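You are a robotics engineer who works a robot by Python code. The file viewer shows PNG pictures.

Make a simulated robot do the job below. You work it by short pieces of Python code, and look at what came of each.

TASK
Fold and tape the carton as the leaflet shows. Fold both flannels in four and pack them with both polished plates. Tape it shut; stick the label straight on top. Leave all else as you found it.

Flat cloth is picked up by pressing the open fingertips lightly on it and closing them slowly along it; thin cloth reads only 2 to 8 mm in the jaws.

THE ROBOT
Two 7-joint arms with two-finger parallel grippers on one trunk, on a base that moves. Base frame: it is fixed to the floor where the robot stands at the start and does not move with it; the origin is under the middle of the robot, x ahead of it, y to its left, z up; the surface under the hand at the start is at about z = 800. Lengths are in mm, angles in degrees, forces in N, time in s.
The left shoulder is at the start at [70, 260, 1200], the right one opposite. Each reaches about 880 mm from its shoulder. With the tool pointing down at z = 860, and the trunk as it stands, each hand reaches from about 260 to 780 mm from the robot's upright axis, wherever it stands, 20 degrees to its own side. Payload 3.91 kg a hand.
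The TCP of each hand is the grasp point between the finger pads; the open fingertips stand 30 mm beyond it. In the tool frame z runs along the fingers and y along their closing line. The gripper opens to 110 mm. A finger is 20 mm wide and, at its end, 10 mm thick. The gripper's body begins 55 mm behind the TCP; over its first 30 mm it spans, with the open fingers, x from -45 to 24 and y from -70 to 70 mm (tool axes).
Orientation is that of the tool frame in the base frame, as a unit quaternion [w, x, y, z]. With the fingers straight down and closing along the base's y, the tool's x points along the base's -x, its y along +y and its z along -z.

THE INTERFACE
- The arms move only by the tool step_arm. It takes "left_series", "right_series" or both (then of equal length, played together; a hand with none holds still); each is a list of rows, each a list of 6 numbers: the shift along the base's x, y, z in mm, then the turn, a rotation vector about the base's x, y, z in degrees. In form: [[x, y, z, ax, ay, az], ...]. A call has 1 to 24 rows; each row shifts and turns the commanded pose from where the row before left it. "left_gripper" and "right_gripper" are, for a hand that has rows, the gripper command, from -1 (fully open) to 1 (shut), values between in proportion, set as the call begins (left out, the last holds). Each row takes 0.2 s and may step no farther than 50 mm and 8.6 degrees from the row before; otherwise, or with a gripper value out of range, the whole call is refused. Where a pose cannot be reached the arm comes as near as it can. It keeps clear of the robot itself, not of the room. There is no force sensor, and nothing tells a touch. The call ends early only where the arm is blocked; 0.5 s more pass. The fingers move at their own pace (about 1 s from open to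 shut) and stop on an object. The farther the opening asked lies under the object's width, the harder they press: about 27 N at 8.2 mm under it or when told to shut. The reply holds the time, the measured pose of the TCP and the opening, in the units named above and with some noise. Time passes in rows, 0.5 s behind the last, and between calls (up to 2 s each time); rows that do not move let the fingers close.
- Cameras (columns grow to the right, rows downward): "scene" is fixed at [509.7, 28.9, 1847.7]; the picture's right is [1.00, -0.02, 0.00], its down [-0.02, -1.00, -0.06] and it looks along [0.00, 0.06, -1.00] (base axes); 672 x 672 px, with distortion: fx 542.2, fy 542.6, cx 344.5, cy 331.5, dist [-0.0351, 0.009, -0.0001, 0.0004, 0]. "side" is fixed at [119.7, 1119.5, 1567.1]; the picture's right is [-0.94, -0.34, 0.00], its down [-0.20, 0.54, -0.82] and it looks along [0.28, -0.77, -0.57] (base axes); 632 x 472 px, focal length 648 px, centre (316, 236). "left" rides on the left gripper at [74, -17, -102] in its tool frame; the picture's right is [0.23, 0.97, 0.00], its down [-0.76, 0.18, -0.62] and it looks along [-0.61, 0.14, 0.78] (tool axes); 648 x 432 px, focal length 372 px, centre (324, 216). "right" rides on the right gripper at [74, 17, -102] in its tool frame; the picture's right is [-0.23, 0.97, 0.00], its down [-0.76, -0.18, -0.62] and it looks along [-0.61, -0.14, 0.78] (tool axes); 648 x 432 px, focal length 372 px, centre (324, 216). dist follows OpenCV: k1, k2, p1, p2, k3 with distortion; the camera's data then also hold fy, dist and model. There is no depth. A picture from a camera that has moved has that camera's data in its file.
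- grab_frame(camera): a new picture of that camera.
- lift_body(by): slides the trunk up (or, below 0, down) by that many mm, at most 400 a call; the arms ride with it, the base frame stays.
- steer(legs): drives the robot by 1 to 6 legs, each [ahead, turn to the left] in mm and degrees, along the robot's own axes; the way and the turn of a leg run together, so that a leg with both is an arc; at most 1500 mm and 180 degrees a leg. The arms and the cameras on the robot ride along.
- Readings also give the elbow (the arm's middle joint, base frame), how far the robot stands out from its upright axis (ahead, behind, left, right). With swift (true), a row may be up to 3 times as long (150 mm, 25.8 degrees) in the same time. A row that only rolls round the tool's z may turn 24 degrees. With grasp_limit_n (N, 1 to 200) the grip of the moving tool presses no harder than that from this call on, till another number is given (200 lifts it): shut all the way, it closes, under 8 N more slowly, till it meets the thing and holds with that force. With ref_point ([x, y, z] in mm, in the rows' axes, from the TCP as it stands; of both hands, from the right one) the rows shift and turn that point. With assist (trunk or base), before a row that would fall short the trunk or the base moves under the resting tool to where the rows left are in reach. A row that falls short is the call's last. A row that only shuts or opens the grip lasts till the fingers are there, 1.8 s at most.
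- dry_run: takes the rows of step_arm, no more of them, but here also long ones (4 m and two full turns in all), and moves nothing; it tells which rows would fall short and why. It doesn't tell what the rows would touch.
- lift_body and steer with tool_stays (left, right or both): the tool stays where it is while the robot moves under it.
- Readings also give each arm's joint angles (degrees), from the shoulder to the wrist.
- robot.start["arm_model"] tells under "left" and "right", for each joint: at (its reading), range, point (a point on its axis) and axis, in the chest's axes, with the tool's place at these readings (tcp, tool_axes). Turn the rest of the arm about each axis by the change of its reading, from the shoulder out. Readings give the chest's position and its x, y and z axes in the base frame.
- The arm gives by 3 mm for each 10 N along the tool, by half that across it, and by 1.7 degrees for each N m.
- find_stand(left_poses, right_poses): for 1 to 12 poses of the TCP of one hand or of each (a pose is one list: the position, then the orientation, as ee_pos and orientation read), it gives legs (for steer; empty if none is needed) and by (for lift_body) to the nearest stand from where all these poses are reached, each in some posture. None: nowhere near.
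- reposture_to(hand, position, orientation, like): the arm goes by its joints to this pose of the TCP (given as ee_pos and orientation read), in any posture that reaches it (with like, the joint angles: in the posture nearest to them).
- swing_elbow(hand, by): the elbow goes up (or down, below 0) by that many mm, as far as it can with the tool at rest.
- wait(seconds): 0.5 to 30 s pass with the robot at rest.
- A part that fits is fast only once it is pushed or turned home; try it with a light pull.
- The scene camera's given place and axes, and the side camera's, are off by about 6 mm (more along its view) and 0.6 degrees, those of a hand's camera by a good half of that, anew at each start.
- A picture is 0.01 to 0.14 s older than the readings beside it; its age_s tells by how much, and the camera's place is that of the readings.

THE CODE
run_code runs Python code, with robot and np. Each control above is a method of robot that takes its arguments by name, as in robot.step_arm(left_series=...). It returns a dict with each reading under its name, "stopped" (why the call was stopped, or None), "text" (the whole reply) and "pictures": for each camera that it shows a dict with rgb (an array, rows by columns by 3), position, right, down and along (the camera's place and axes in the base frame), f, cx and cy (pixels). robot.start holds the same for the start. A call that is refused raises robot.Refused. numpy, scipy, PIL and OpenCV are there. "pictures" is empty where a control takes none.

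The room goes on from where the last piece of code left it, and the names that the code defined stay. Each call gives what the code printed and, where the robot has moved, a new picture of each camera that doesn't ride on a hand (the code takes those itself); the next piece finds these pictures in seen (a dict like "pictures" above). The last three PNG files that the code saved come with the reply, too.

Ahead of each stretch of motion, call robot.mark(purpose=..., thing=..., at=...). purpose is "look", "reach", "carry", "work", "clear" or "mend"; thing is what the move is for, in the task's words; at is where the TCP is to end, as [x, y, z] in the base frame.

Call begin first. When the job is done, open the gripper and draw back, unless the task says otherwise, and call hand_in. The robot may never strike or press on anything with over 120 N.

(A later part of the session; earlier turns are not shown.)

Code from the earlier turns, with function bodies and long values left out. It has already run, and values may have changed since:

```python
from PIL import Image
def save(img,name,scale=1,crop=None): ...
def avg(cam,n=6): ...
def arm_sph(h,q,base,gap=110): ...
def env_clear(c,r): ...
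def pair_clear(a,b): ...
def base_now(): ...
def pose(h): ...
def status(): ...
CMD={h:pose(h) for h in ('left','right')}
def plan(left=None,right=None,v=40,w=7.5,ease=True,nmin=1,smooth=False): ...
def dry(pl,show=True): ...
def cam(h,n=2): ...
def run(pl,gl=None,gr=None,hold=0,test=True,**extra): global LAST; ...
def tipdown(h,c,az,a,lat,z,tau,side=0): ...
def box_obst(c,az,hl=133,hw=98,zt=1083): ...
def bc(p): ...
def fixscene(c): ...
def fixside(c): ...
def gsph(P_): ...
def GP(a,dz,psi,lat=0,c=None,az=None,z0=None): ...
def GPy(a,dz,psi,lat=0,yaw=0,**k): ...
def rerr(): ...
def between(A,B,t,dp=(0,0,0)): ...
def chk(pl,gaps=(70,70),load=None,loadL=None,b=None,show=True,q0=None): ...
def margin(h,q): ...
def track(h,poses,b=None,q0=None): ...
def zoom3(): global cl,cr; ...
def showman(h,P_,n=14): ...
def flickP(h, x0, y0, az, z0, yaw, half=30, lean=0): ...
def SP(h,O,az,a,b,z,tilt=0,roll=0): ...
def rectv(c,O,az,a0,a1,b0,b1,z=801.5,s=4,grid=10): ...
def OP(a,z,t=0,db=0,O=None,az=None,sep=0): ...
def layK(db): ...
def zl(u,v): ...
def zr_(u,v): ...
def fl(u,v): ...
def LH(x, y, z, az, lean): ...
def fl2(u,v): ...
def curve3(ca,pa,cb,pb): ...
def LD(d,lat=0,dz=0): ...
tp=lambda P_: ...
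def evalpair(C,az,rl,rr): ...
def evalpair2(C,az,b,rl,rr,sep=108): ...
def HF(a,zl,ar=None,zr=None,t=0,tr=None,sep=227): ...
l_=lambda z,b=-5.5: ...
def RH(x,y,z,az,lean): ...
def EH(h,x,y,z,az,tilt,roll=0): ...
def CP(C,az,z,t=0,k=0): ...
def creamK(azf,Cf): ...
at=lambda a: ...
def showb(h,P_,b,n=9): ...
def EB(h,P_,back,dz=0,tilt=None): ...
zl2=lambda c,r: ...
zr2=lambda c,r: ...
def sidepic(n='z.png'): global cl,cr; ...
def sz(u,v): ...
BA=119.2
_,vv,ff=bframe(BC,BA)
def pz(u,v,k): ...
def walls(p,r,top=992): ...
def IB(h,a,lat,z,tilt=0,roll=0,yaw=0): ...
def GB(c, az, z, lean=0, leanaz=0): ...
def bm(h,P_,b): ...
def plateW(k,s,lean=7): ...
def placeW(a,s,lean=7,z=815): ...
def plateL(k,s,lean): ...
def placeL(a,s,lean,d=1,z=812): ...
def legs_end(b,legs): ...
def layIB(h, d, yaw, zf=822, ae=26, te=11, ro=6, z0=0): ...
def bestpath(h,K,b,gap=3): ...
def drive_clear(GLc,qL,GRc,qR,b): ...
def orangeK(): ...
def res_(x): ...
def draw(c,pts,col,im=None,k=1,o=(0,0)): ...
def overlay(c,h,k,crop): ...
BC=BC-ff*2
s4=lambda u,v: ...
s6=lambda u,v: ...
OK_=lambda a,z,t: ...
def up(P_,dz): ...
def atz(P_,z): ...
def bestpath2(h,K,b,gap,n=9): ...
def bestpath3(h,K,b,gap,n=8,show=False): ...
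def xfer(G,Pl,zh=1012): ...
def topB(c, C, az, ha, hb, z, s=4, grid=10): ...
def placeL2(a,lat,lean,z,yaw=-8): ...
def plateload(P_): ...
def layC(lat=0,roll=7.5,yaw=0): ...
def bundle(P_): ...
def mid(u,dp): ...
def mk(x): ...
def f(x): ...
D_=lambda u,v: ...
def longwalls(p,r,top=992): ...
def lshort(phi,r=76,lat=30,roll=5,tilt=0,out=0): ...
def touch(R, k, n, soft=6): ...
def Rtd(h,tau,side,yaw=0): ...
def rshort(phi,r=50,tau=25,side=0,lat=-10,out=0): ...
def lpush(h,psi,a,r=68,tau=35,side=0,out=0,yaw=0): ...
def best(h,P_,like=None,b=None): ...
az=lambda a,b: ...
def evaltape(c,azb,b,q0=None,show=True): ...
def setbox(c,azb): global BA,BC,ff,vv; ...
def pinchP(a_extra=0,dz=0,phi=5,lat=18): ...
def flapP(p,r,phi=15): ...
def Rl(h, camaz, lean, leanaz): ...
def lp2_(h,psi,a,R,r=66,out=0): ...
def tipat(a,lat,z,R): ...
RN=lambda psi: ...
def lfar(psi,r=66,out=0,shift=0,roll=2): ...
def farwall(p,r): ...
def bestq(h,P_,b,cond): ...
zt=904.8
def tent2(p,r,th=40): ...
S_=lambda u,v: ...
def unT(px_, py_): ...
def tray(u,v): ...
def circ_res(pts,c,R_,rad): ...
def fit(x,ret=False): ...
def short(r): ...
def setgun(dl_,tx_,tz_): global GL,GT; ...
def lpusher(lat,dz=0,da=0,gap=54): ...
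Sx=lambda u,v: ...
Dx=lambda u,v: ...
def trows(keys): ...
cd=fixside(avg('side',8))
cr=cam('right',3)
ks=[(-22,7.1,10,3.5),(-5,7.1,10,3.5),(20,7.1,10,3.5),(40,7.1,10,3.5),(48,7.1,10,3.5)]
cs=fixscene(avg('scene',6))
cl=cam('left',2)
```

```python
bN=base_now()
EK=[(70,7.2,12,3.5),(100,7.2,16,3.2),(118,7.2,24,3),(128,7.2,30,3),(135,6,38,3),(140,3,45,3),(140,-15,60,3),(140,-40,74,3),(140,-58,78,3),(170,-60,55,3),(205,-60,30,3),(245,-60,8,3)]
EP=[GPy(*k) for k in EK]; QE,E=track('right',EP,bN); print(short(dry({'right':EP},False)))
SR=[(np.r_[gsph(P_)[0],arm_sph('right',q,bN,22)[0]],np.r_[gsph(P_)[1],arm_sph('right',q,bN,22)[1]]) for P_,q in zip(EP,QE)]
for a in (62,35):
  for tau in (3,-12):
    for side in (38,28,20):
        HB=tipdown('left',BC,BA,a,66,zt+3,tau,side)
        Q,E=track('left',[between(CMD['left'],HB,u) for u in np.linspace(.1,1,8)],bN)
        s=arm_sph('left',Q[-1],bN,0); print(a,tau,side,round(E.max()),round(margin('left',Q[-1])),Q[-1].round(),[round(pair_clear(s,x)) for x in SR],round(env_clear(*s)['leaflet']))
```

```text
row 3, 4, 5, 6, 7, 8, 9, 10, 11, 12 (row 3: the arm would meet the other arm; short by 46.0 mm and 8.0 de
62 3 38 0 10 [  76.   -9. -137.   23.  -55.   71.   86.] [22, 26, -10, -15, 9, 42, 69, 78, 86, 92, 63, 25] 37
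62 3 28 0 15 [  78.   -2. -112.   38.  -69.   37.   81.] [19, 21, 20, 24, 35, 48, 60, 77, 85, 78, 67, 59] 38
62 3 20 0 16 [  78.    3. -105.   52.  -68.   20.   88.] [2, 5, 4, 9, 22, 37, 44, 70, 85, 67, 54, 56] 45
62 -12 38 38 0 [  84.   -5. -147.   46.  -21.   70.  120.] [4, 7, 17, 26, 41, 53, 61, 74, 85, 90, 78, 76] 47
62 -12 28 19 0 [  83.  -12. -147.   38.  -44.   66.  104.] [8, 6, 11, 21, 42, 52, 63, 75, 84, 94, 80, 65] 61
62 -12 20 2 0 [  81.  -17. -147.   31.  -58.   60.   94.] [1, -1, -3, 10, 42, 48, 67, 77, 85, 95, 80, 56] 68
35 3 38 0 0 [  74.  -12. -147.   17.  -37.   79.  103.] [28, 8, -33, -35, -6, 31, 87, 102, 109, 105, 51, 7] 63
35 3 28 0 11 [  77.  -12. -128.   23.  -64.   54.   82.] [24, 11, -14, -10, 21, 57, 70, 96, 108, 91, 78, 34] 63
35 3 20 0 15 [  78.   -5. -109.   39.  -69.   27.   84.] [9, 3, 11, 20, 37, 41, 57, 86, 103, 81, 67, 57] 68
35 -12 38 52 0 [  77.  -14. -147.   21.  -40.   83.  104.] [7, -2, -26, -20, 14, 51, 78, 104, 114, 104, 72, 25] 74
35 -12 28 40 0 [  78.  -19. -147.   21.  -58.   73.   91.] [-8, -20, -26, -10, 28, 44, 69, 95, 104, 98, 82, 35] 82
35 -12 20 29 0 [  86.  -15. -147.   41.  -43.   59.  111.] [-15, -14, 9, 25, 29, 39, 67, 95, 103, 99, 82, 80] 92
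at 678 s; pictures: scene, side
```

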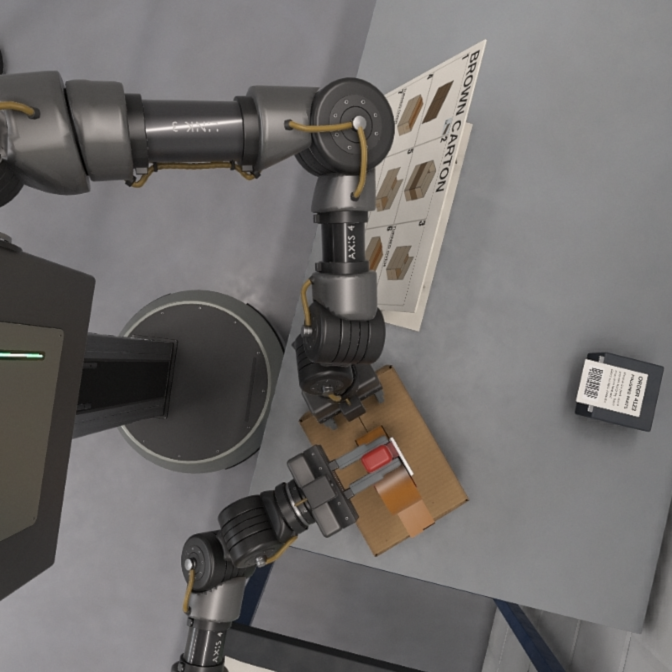

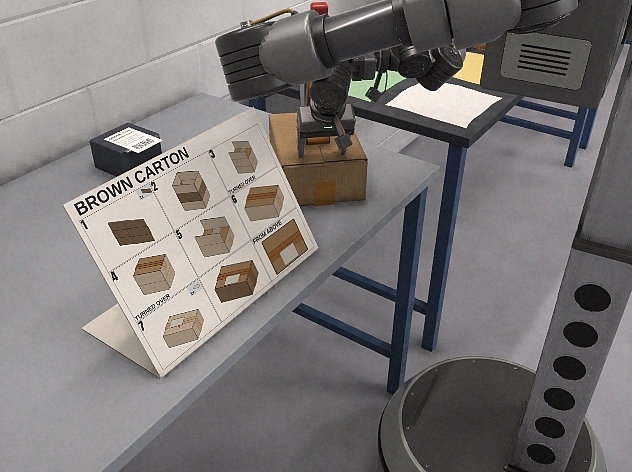

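```python
HB=tipdown('left',BC,BA,62,66,zt-1.5,3,28)
KL=[tipdown('left',BC,BA,98,3,920,24,2),tipdown('left',BC,BA,100,34,927,17,13),tipdown('left',BC,BA,86,62,926,8,24),tipdown('left',BC,BA,66,66,916,3.5,28),HB]
plB=plan(left=KL,v=26,w=6.5,smooth=True)
OBST={}; Q=chk(plB,gaps=(40,22),load=gsph); r=dry(plB)
g_=gsph(CMD['right']); print([round(pair_clear(g_,arm_sph('left',q,bN,max(0,78-22*i)))) for i,q in enumerate(Q['left'])])
print(np.array([bc(p+30*R[:,2]) for p,R in plB['left']]).round().astype(int).tolist())
```

```text
n 8 {'pair': (30, 4), 'Lleaflet': (18, 5), 'load-arm': (8, 7)} {'left': (16, [78, -2, -114, 38, -67, 38, 81])}
every row is in reach
[36, 35, 31, 20, 16, 21, 19, 20]
[[96, 1, 912], [100, 8, 923], [102, 26, 926], [97, 40, 927], [90, 53, 927], [84, 64, 925], [65, 66, 915], [62, 66, 903]]
at 678 s; pictures: scene, side
```

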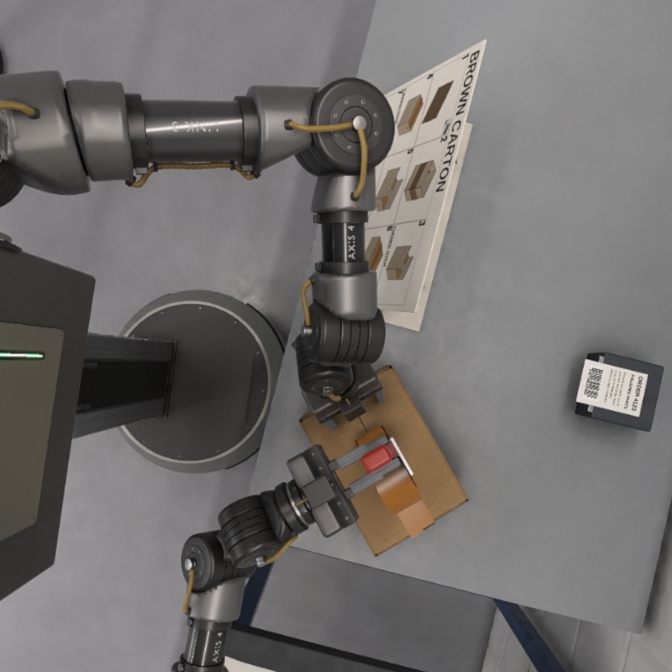

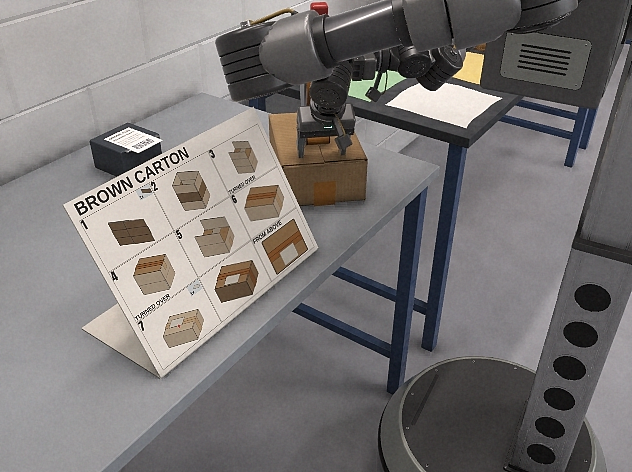

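```python
KL=[tipdown('left',BC,BA,98,3,920,23,2),tipdown('left',BC,BA,96,35,927,13,13),tipdown('left',BC,BA,78,62,925,5,24),tipdown('left',BC,BA,64,66,915,3,28),HB]
plB=plan(left=KL,v=26,w=6.5,smooth=True)
Q=chk(plB,gaps=(30,22),load=gsph); cl_=[round(pair_clear(g_,arm_sph('left',q,bN,max(0,78-22*i)))) for i,q in enumerate(Q['left'])]; print(cl_)
if min(cl_)>10:
    robot.mark(purpose='work',thing='carton, steadied for taping',at=HB[0].tolist())
    ok=run(plB,gl=0); rerr(); status()
    print(short(dry({'right':EP},False)))
    cl=cam('left',2); save(cl,'l.png',1.5)
```

```text
n 8 {'pair': (24, 4), 'Lleaflet': (28, 5), 'load-arm': (7, 4)} {'left': (15, [77, -2, -113, 37, -68, 38, 81])}
[35, 31, 23, 13, 7, 12, 19, 20]
at 678 s; pictures: none, as the robot has not moved
```

```python
robot.mark(purpose='work',thing='carton, steadied for taping',at=HB[0].tolist())
ok=run(plB,gl=0); rerr(); status()
print(short(dry({'right':EP},False)))
cl=cam('left',2); save(cl,'l.png',1.5)
cd=fixside(avg('side',4)); save(cd,'d.png',6,crop=(240,70,400,220))
```

```text
err {'left': ([-0.6, 0.8, 5.2], 0.4, 0.0)}
left joints allow a turn about the tool's z of: [290.0, -110.0]
roller [ 48.3   5.  914.2] d(a,lat,z) [0.3 1.5 2.3] rot(vv,ff,z) [-0.2 -0.2  0.2] gap 21.9
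left [613.  -38.4 935. ] z [-0.39, -0.27, -0.88] x [-0.5, 0.87, -0.05] gap 0.0 q [78, -1, -113, 41, -66, 37, 83]
right [ 547.8  -97.2 1097.9] z [0.88, 0.48, 0.01] x [0.1, -0.15, -0.98] gap 21.9 q [42, 28, -96, 118, 51, -30, 16]
base [52.7, -13.5, -8.0, 1356.8] t 679.9
OK
at 680 s; pictures: scene, side, l.png, d.png
```

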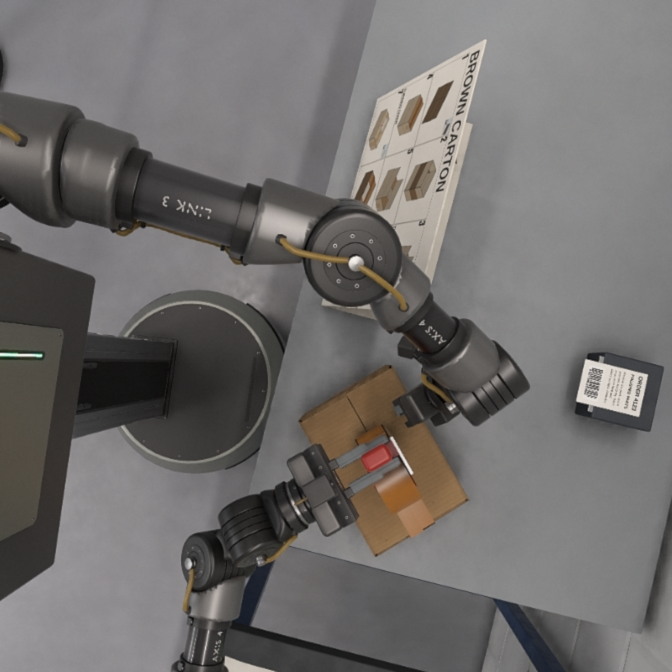

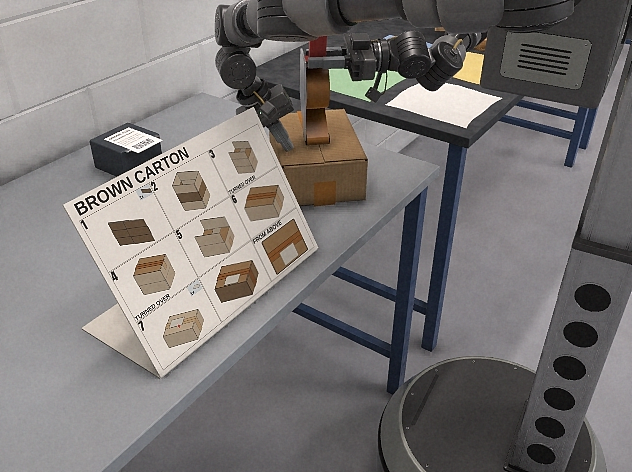

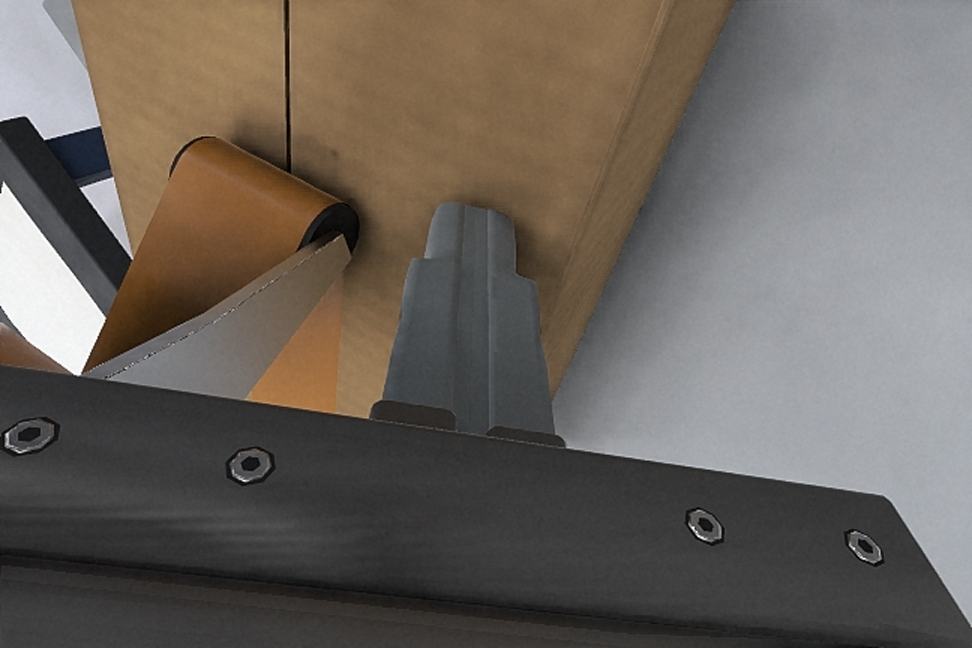

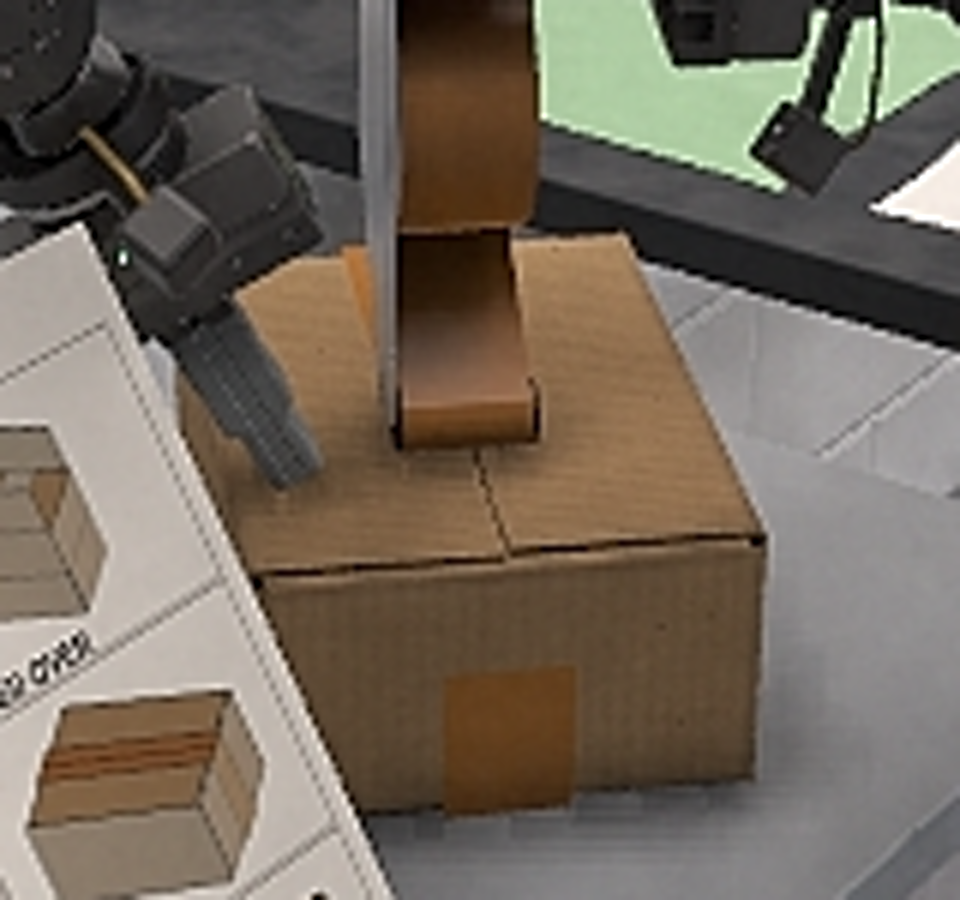

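```python
ks=[(58,7.0,11,3.2),(78,7.0,13,3),(99,7.0,17,2.8),(115,7.1,23,2.6),(127,7.2,29,2.5),(132.5,6.4,34,2.5,0.3),(136,4.3,39,2.5,0.6),(138.2,0.5,45,2.5,1),(139,-5,52,2.5,1.2),(139.6,-12,59,2.5,1.3)]
robot.mark(purpose='work',thing='tape on the top seam',at=GP(141,-56,78)[0].tolist())
ok=run(trows(ks)); rerr(); print(pose('left')[0]-CMD['left'][0])
cd=fixside(avg('side',4)); save(cd,'d.png',6,crop=(240,70,400,220))
cs=fixscene(avg('scene',4)); Image.fromarray(topB(cs,BC+vv*20,BA,170,110,904.8,s=3)).save('t.png')
cl=cam('left',2); save(cl,'l.png',1.5)
```

```text
err {'right': ([-2.9, 5.7, 3.1], 1.9, 23.4)}
right joints allow a turn about the tool's z of: [240.0, -120.0]
roller [142.7   5.6 899.9] d(a,lat,z) [3.1 3.1 7.1] rot(vv,ff,z) [-0.8 -1.6  0.5] gap 23.4
[-0.7  0.9  5.2]
at 682 s; pictures: scene, side, d.png, t.png, l.png
```

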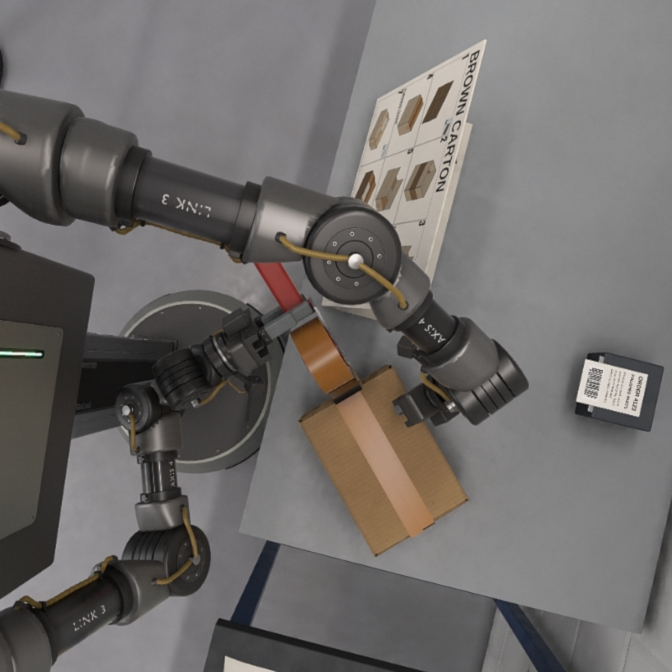

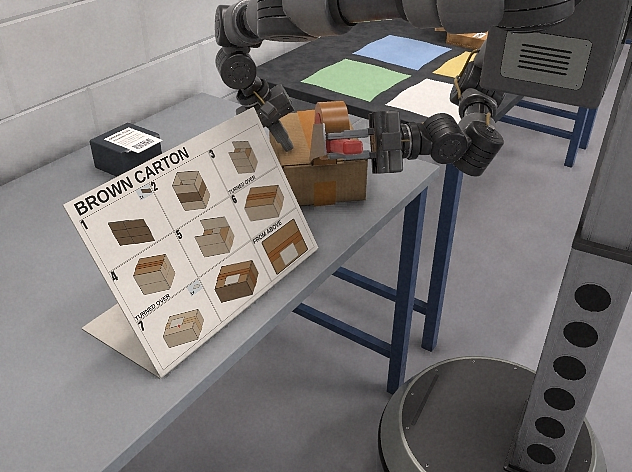

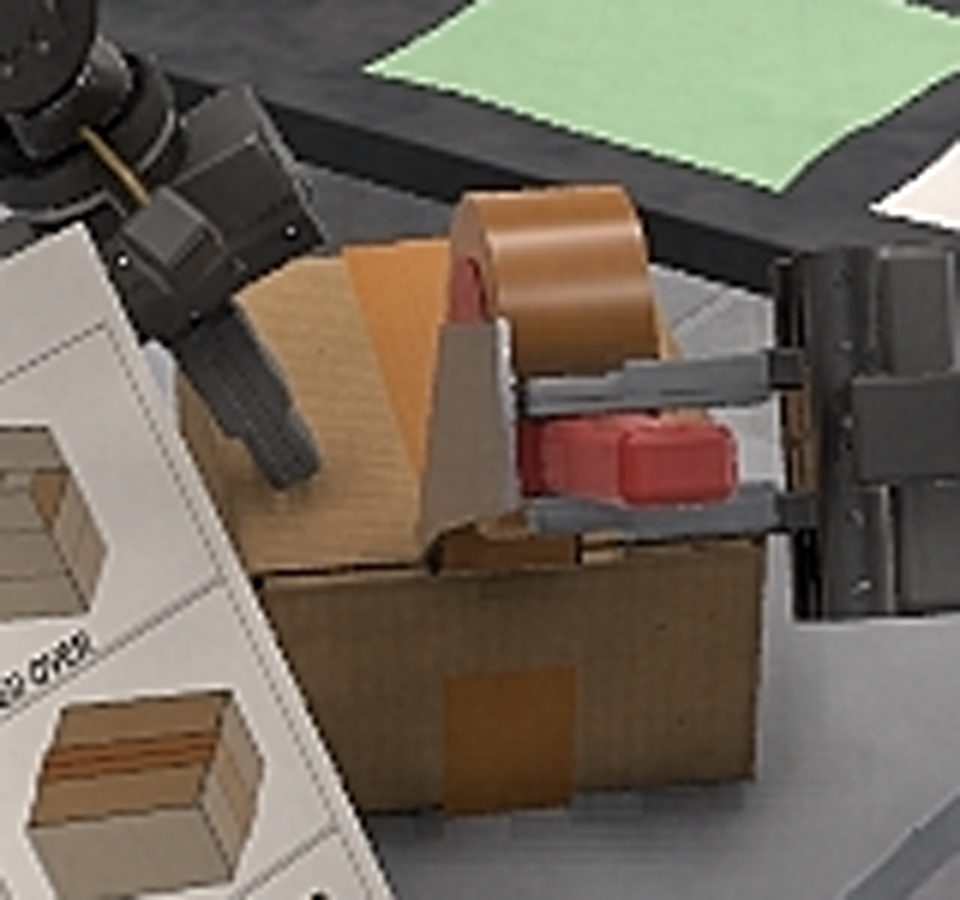

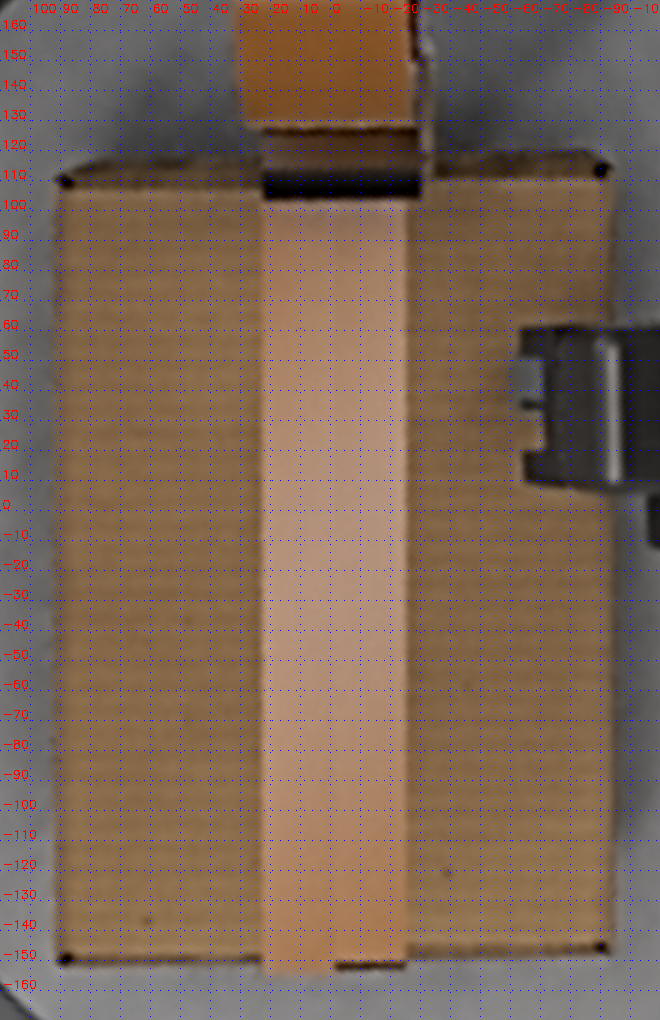

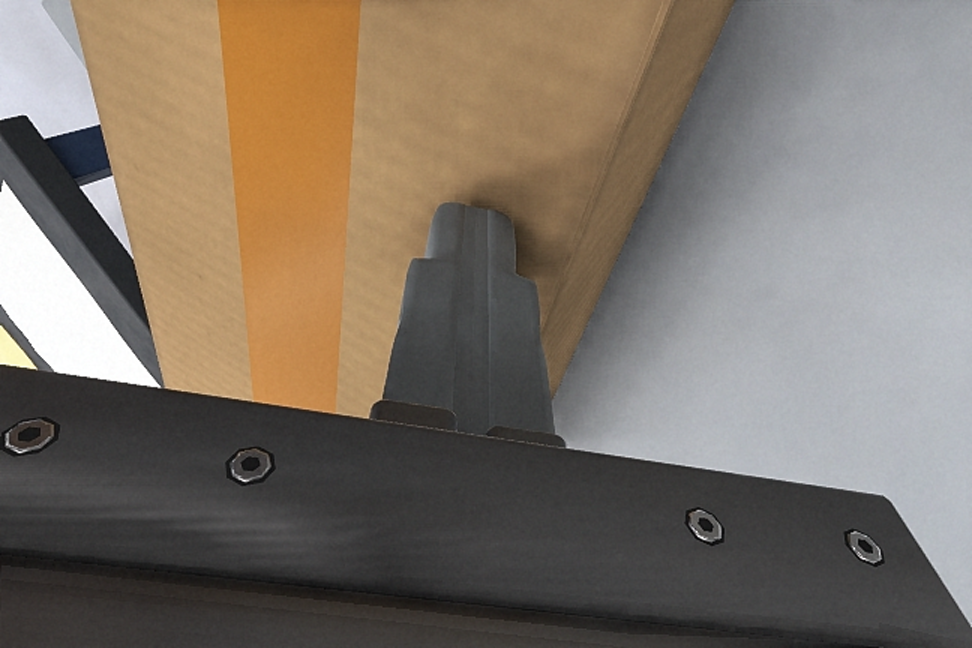

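```python
ks=[(140.2,-3,59,2.5,1.3),(140.2,3,58.5,2.5,1.3),(141.2,2.4,60,2.5,1.3),(142.2,0.6,62.5,2.5,1.3),(142.9,-2.3,66,2.5,1.3),(142.7,-7,70,2.5,1.3),(141.8,-14,74,2.5,1.3)]
ok=run(trows(ks)); rerr(); print(pose('left')[0]-CMD['left'][0])
cd=fixside(avg('side',4)); save(cd,'d.png',6,crop=(240,70,400,220))
cs=fixscene(avg('scene',4)); Image.fromarray(topB(cs,BC+vv*120,BA,90,110,904.8,s=4)).save('t.png')
cr=cam('right',3); save(cr,'b.png',3,crop=(0,0,420,290))
```

```text
err {'right': ([0.1, 1.9, -0.5], 0.5, 21.9)}
right joints allow a turn about the tool's z of: [230.0, -120.0]
roller [144.2   3.7 888.9] d(a,lat,z) [ 2.4  1.2 -1.9] rot(vv,ff,z) [-0.1  0.5  0.1] gap 21.9
[-0.6  0.8  5.1]
at 684 s; pictures: scene, side, d.png, t.png, b.png
```

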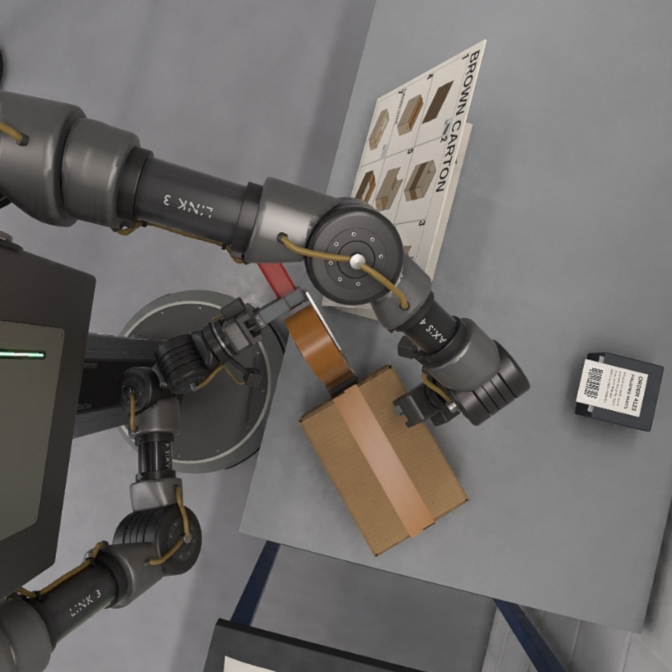

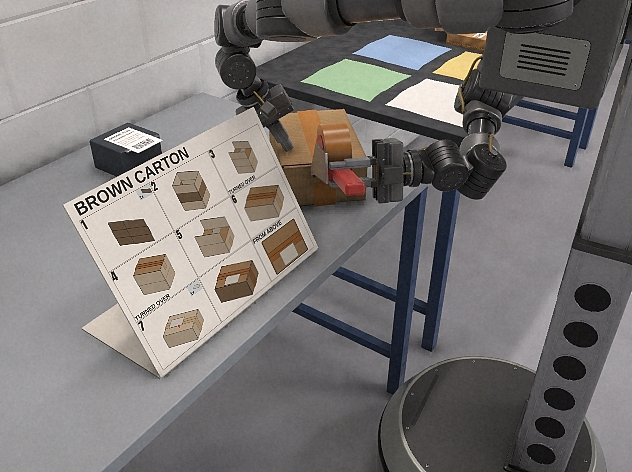

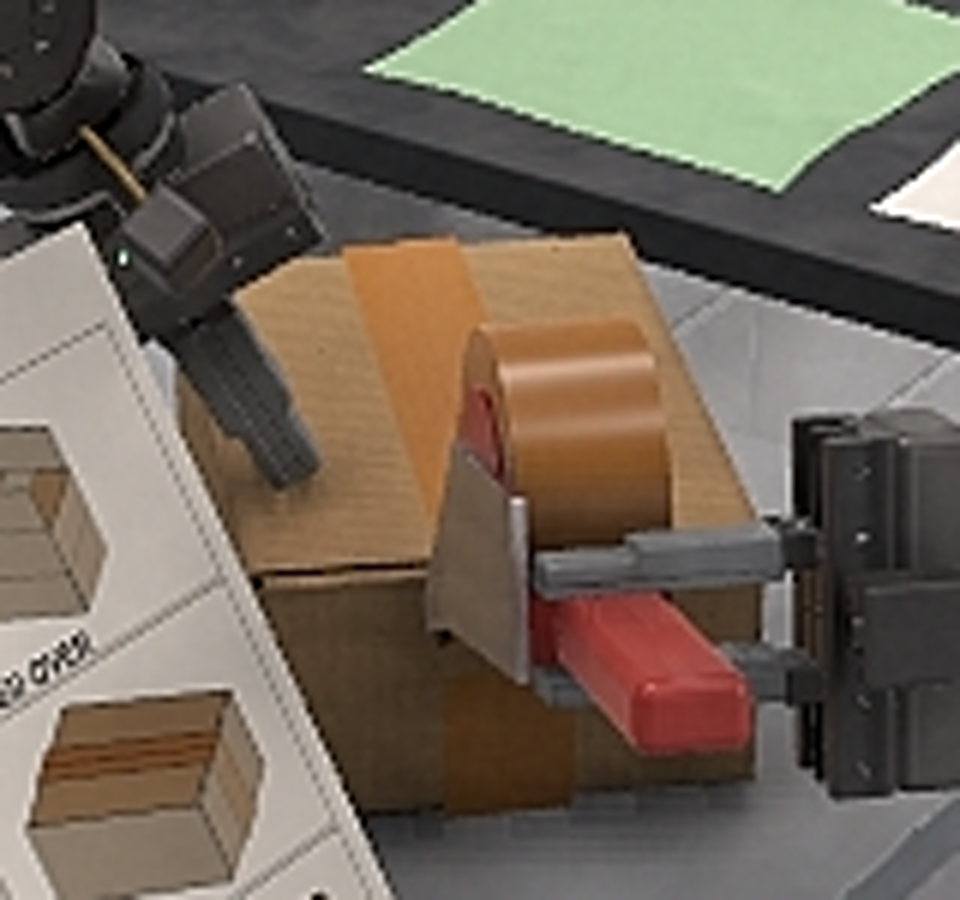

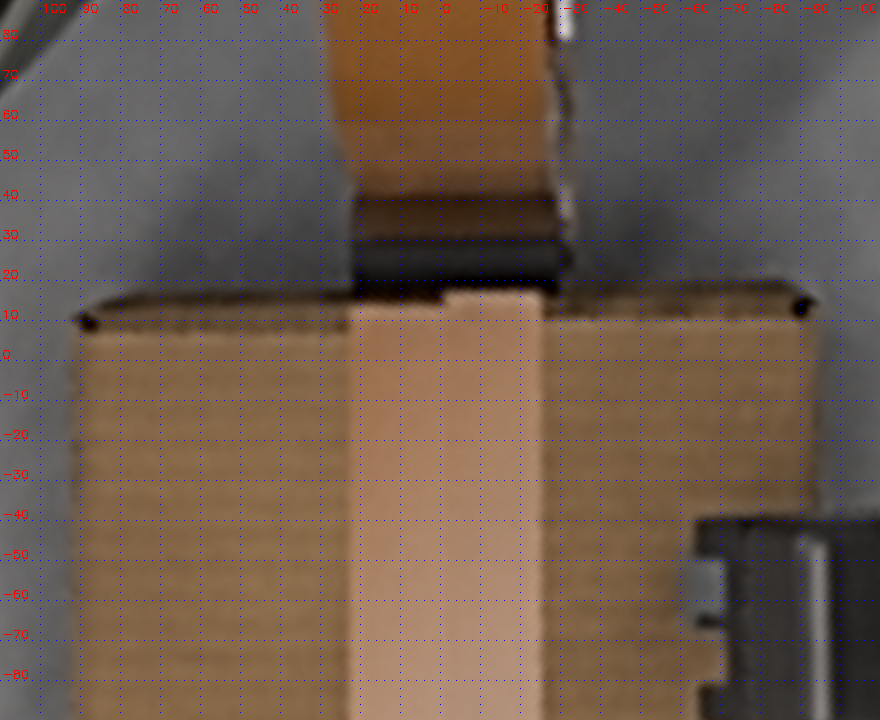

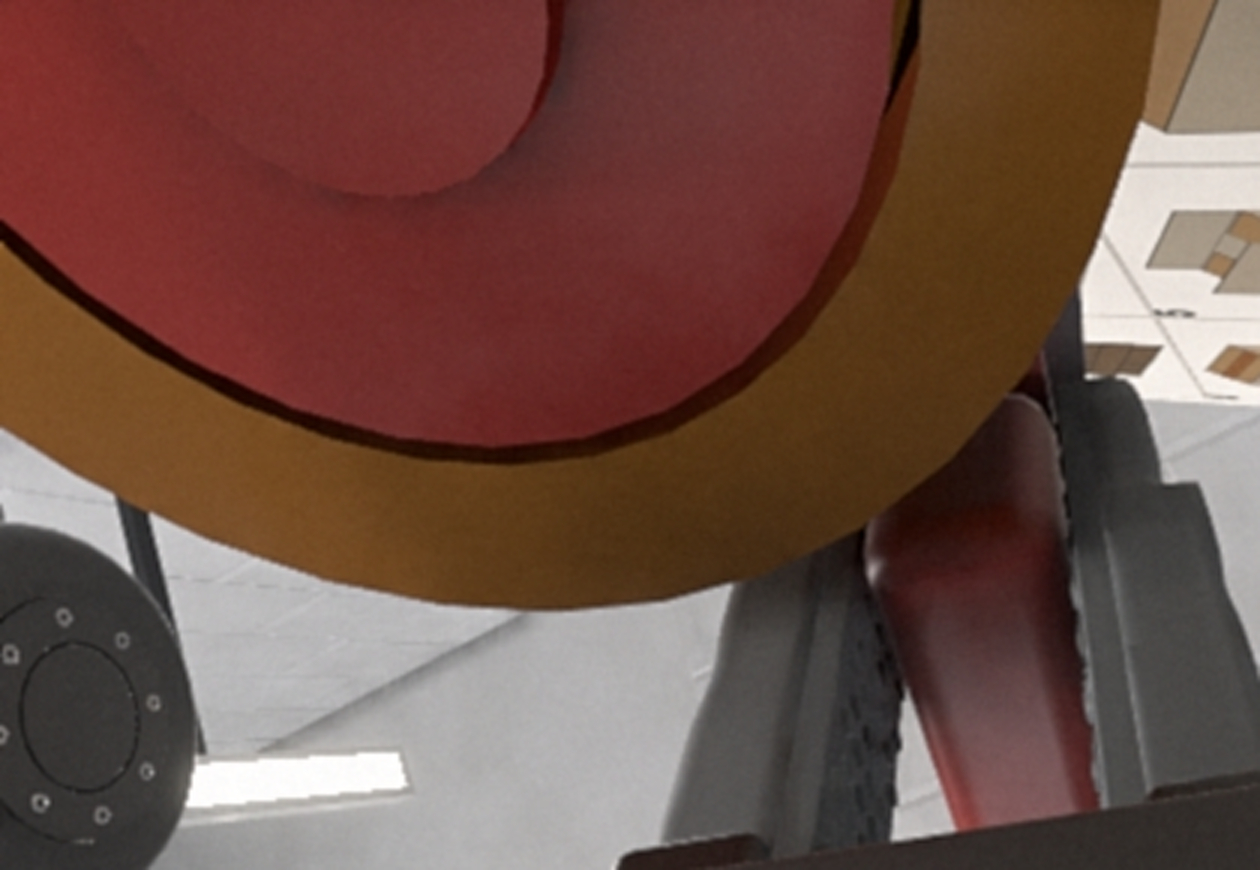

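```python
ks=[(140.7,-16,76,2.5,1.3),(140.6,-24,78,2.5,1.3),(140.6,-35,78,2.5,1.3),(140.6,-46,78,2.5,1.3),(140.6,-54,78,2.5,1.3)]
ok=run(trows(ks)); rerr(); print(pose('left')[0]-CMD['left'][0])
cd=fixside(avg('side',4)); save(cd,'d.png',6,crop=(240,90,400,240))
cs=fixscene(avg('scene',4)); Image.fromarray(topB(cs,BC+vv*120,BA,90,110,904.8,s=4)).save('t.png')
```

```text
err {'right': ([-0.7, 2.5, -0.0], 0.6, 21.9)}
right joints allow a turn about the tool's z of: [160.0, 0.0]
roller [144.    3.6 849. ] d(a,lat,z) [ 3.4  1.1 -1.8] rot(vv,ff,z) [-0.2  0.6  0.1] gap 21.9
[-0.6  0.8  5.1]
at 685 s; pictures: scene, side, d.png, t.png
```

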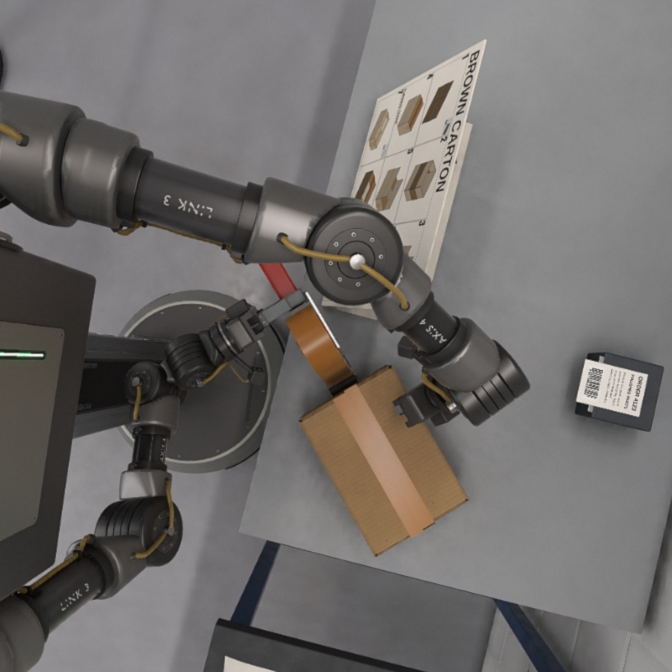

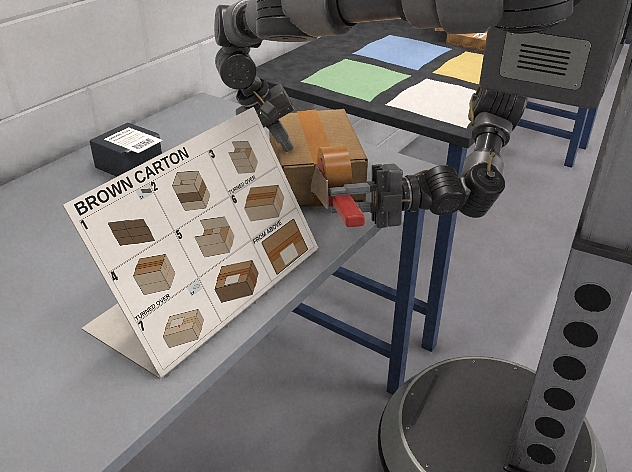

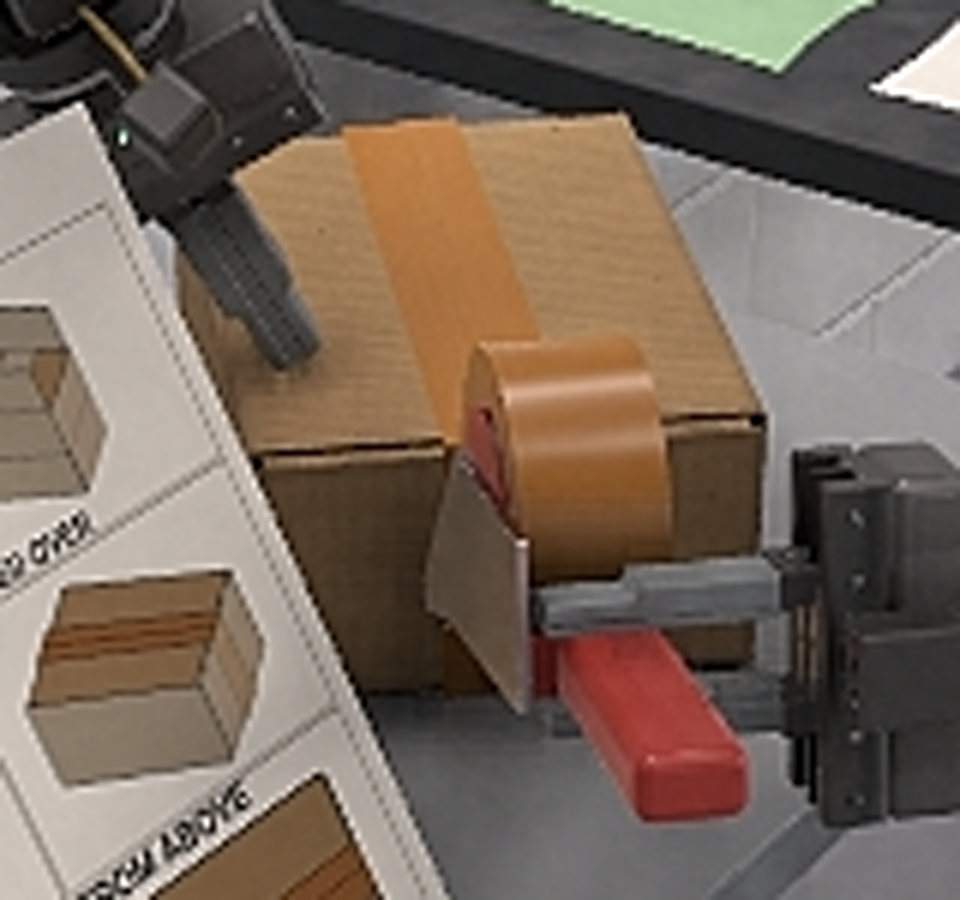

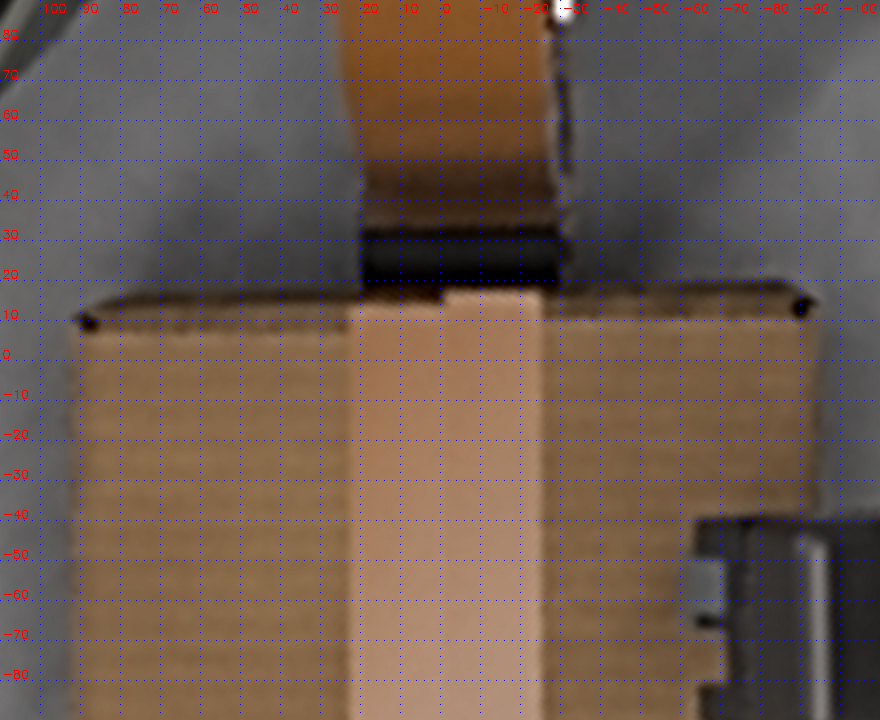

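```python
kk=[(140.6,-54,78),(150,-55,72),(170,-57,55),(205,-60,30),(245,-61,8)]
ps=np.linspace(78,8,12)[1:]; A_=np.array(kk)[::-1]
ks=[(float(np.interp(p,A_[:,2],A_[:,0])),float(np.interp(p,A_[:,2],A_[:,1])),p,2.5,1.3*(p-8)/70) for p in ps]
pl=trows(ks); OBST={'box':box_obst(BC,BA,135,93,906)}
Q=chk(pl,gaps=(0,22),load=gsph); r=dry(pl)
if 'every row is in reach' in r['text']:
    robot.mark(purpose='work',thing='tape, parted from the gun',at=pl['right'][-1][0].tolist())
    ok=run(pl); rerr(); print(pose('left')[0]-CMD['left'][0])
cd=fixside(avg('side',4)); save(cd,'d.png',6,crop=(240,90,400,240))
cs=fixscene(avg('scene',4)); Image.fromarray(topB(cs,BC+vv*60,BA,220,110,904.8,s=2.4)).save('t.png')
```

```text
n 11 {'Lleaflet': (36, 0), 'Lbox': (-4, 10), 'loadrtable': (30, 10), 'loadrleaflet': (34, 10), 'loadrbox': (1, 0)} {'right': (17, [16, 4, -89, 104, 53, -18, -6])}
every row is in reach
err {'right': ([0.4, 0.8, -0.2], 0.2, 21.9)}
right joints allow a turn about the tool's z of: [190.0, -170.0]
roller [245.4   3.5 843.6] d(a,lat,z) [ 0.4  1.  -0.2] rot(vv,ff,z) [-0.1 -0.  -0.2] gap 21.9
[-0.5  0.8  5.1]
at 688 s; pictures: scene, side, d.png, t.png
```

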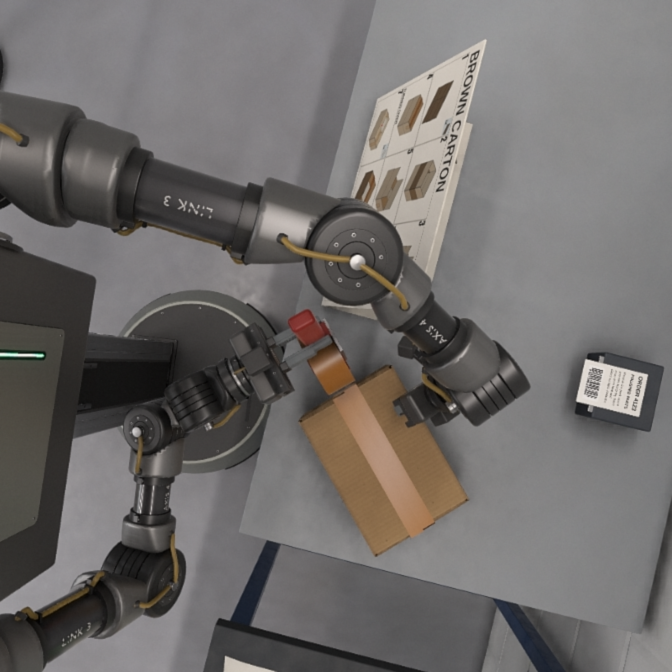

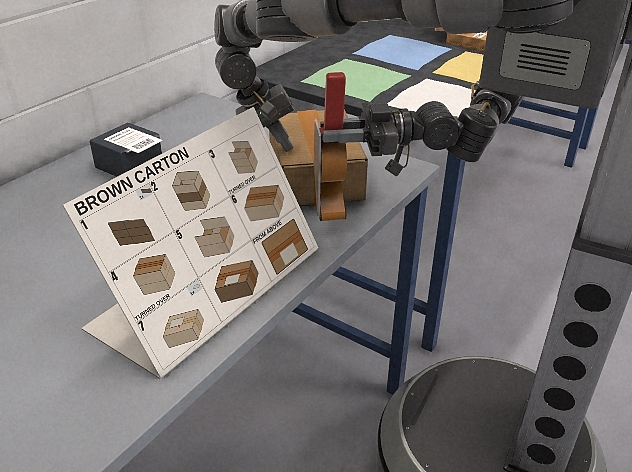

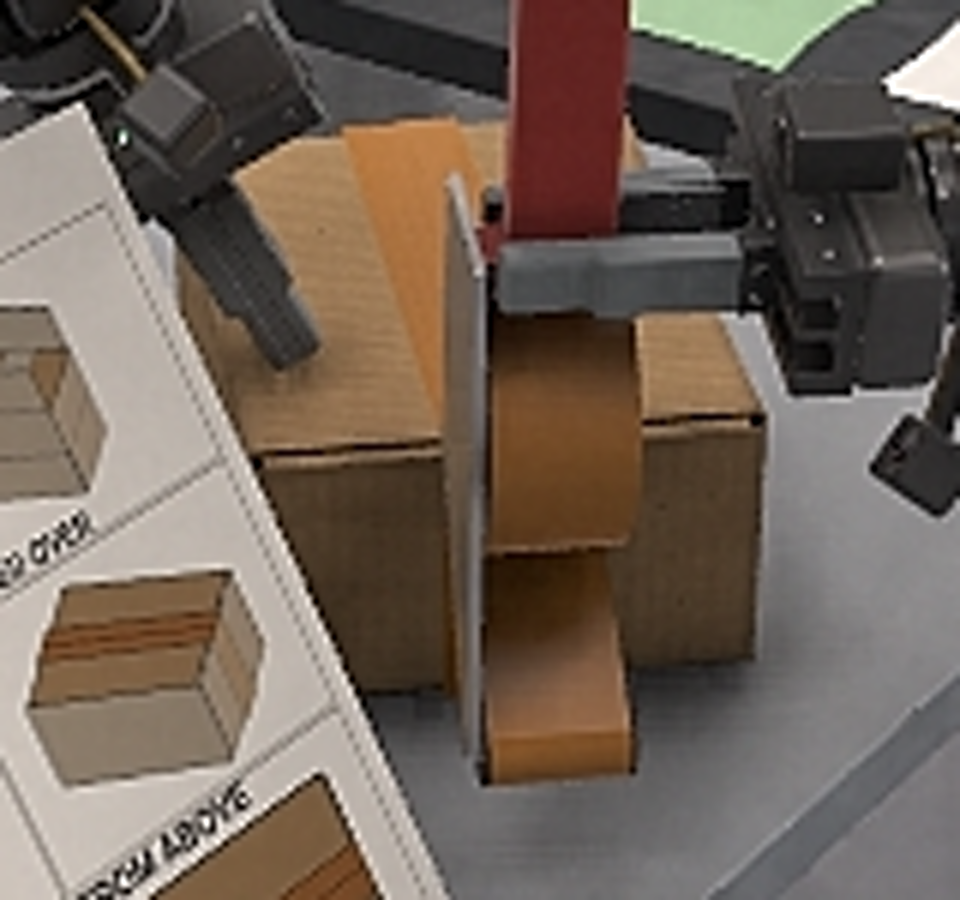

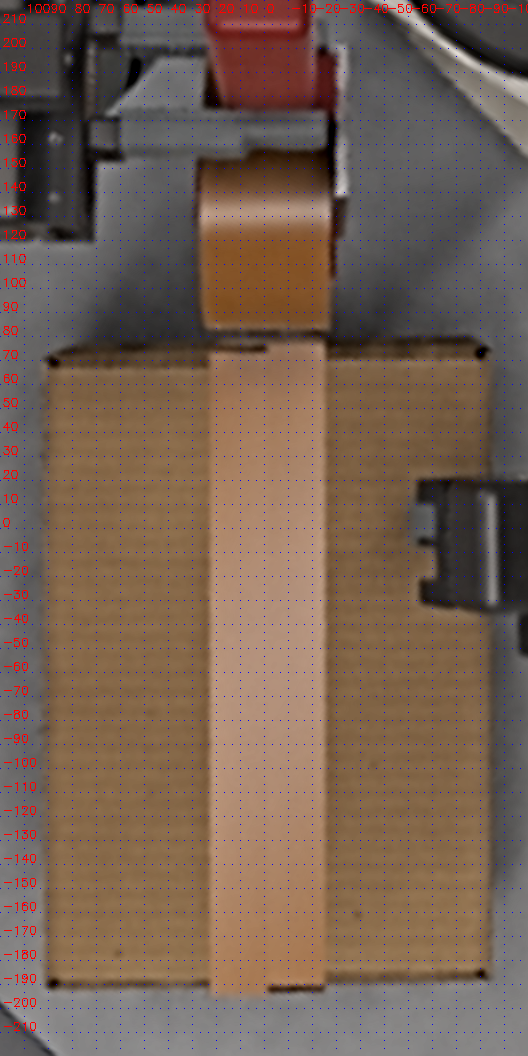

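```python
cd=fixside(avg('side',16)); cs=fixscene(avg('scene',16)); cdL,csL=cd,cs
save(cd,'d.png',12,crop=(82,115,172,185)); save(cs,'s.png',9,crop=(565,340,672,440))
save(cd,'e.png',7,crop=(140,215,320,360))
```

```text
at 688 s; pictures: d.png, s.png, e.png
```

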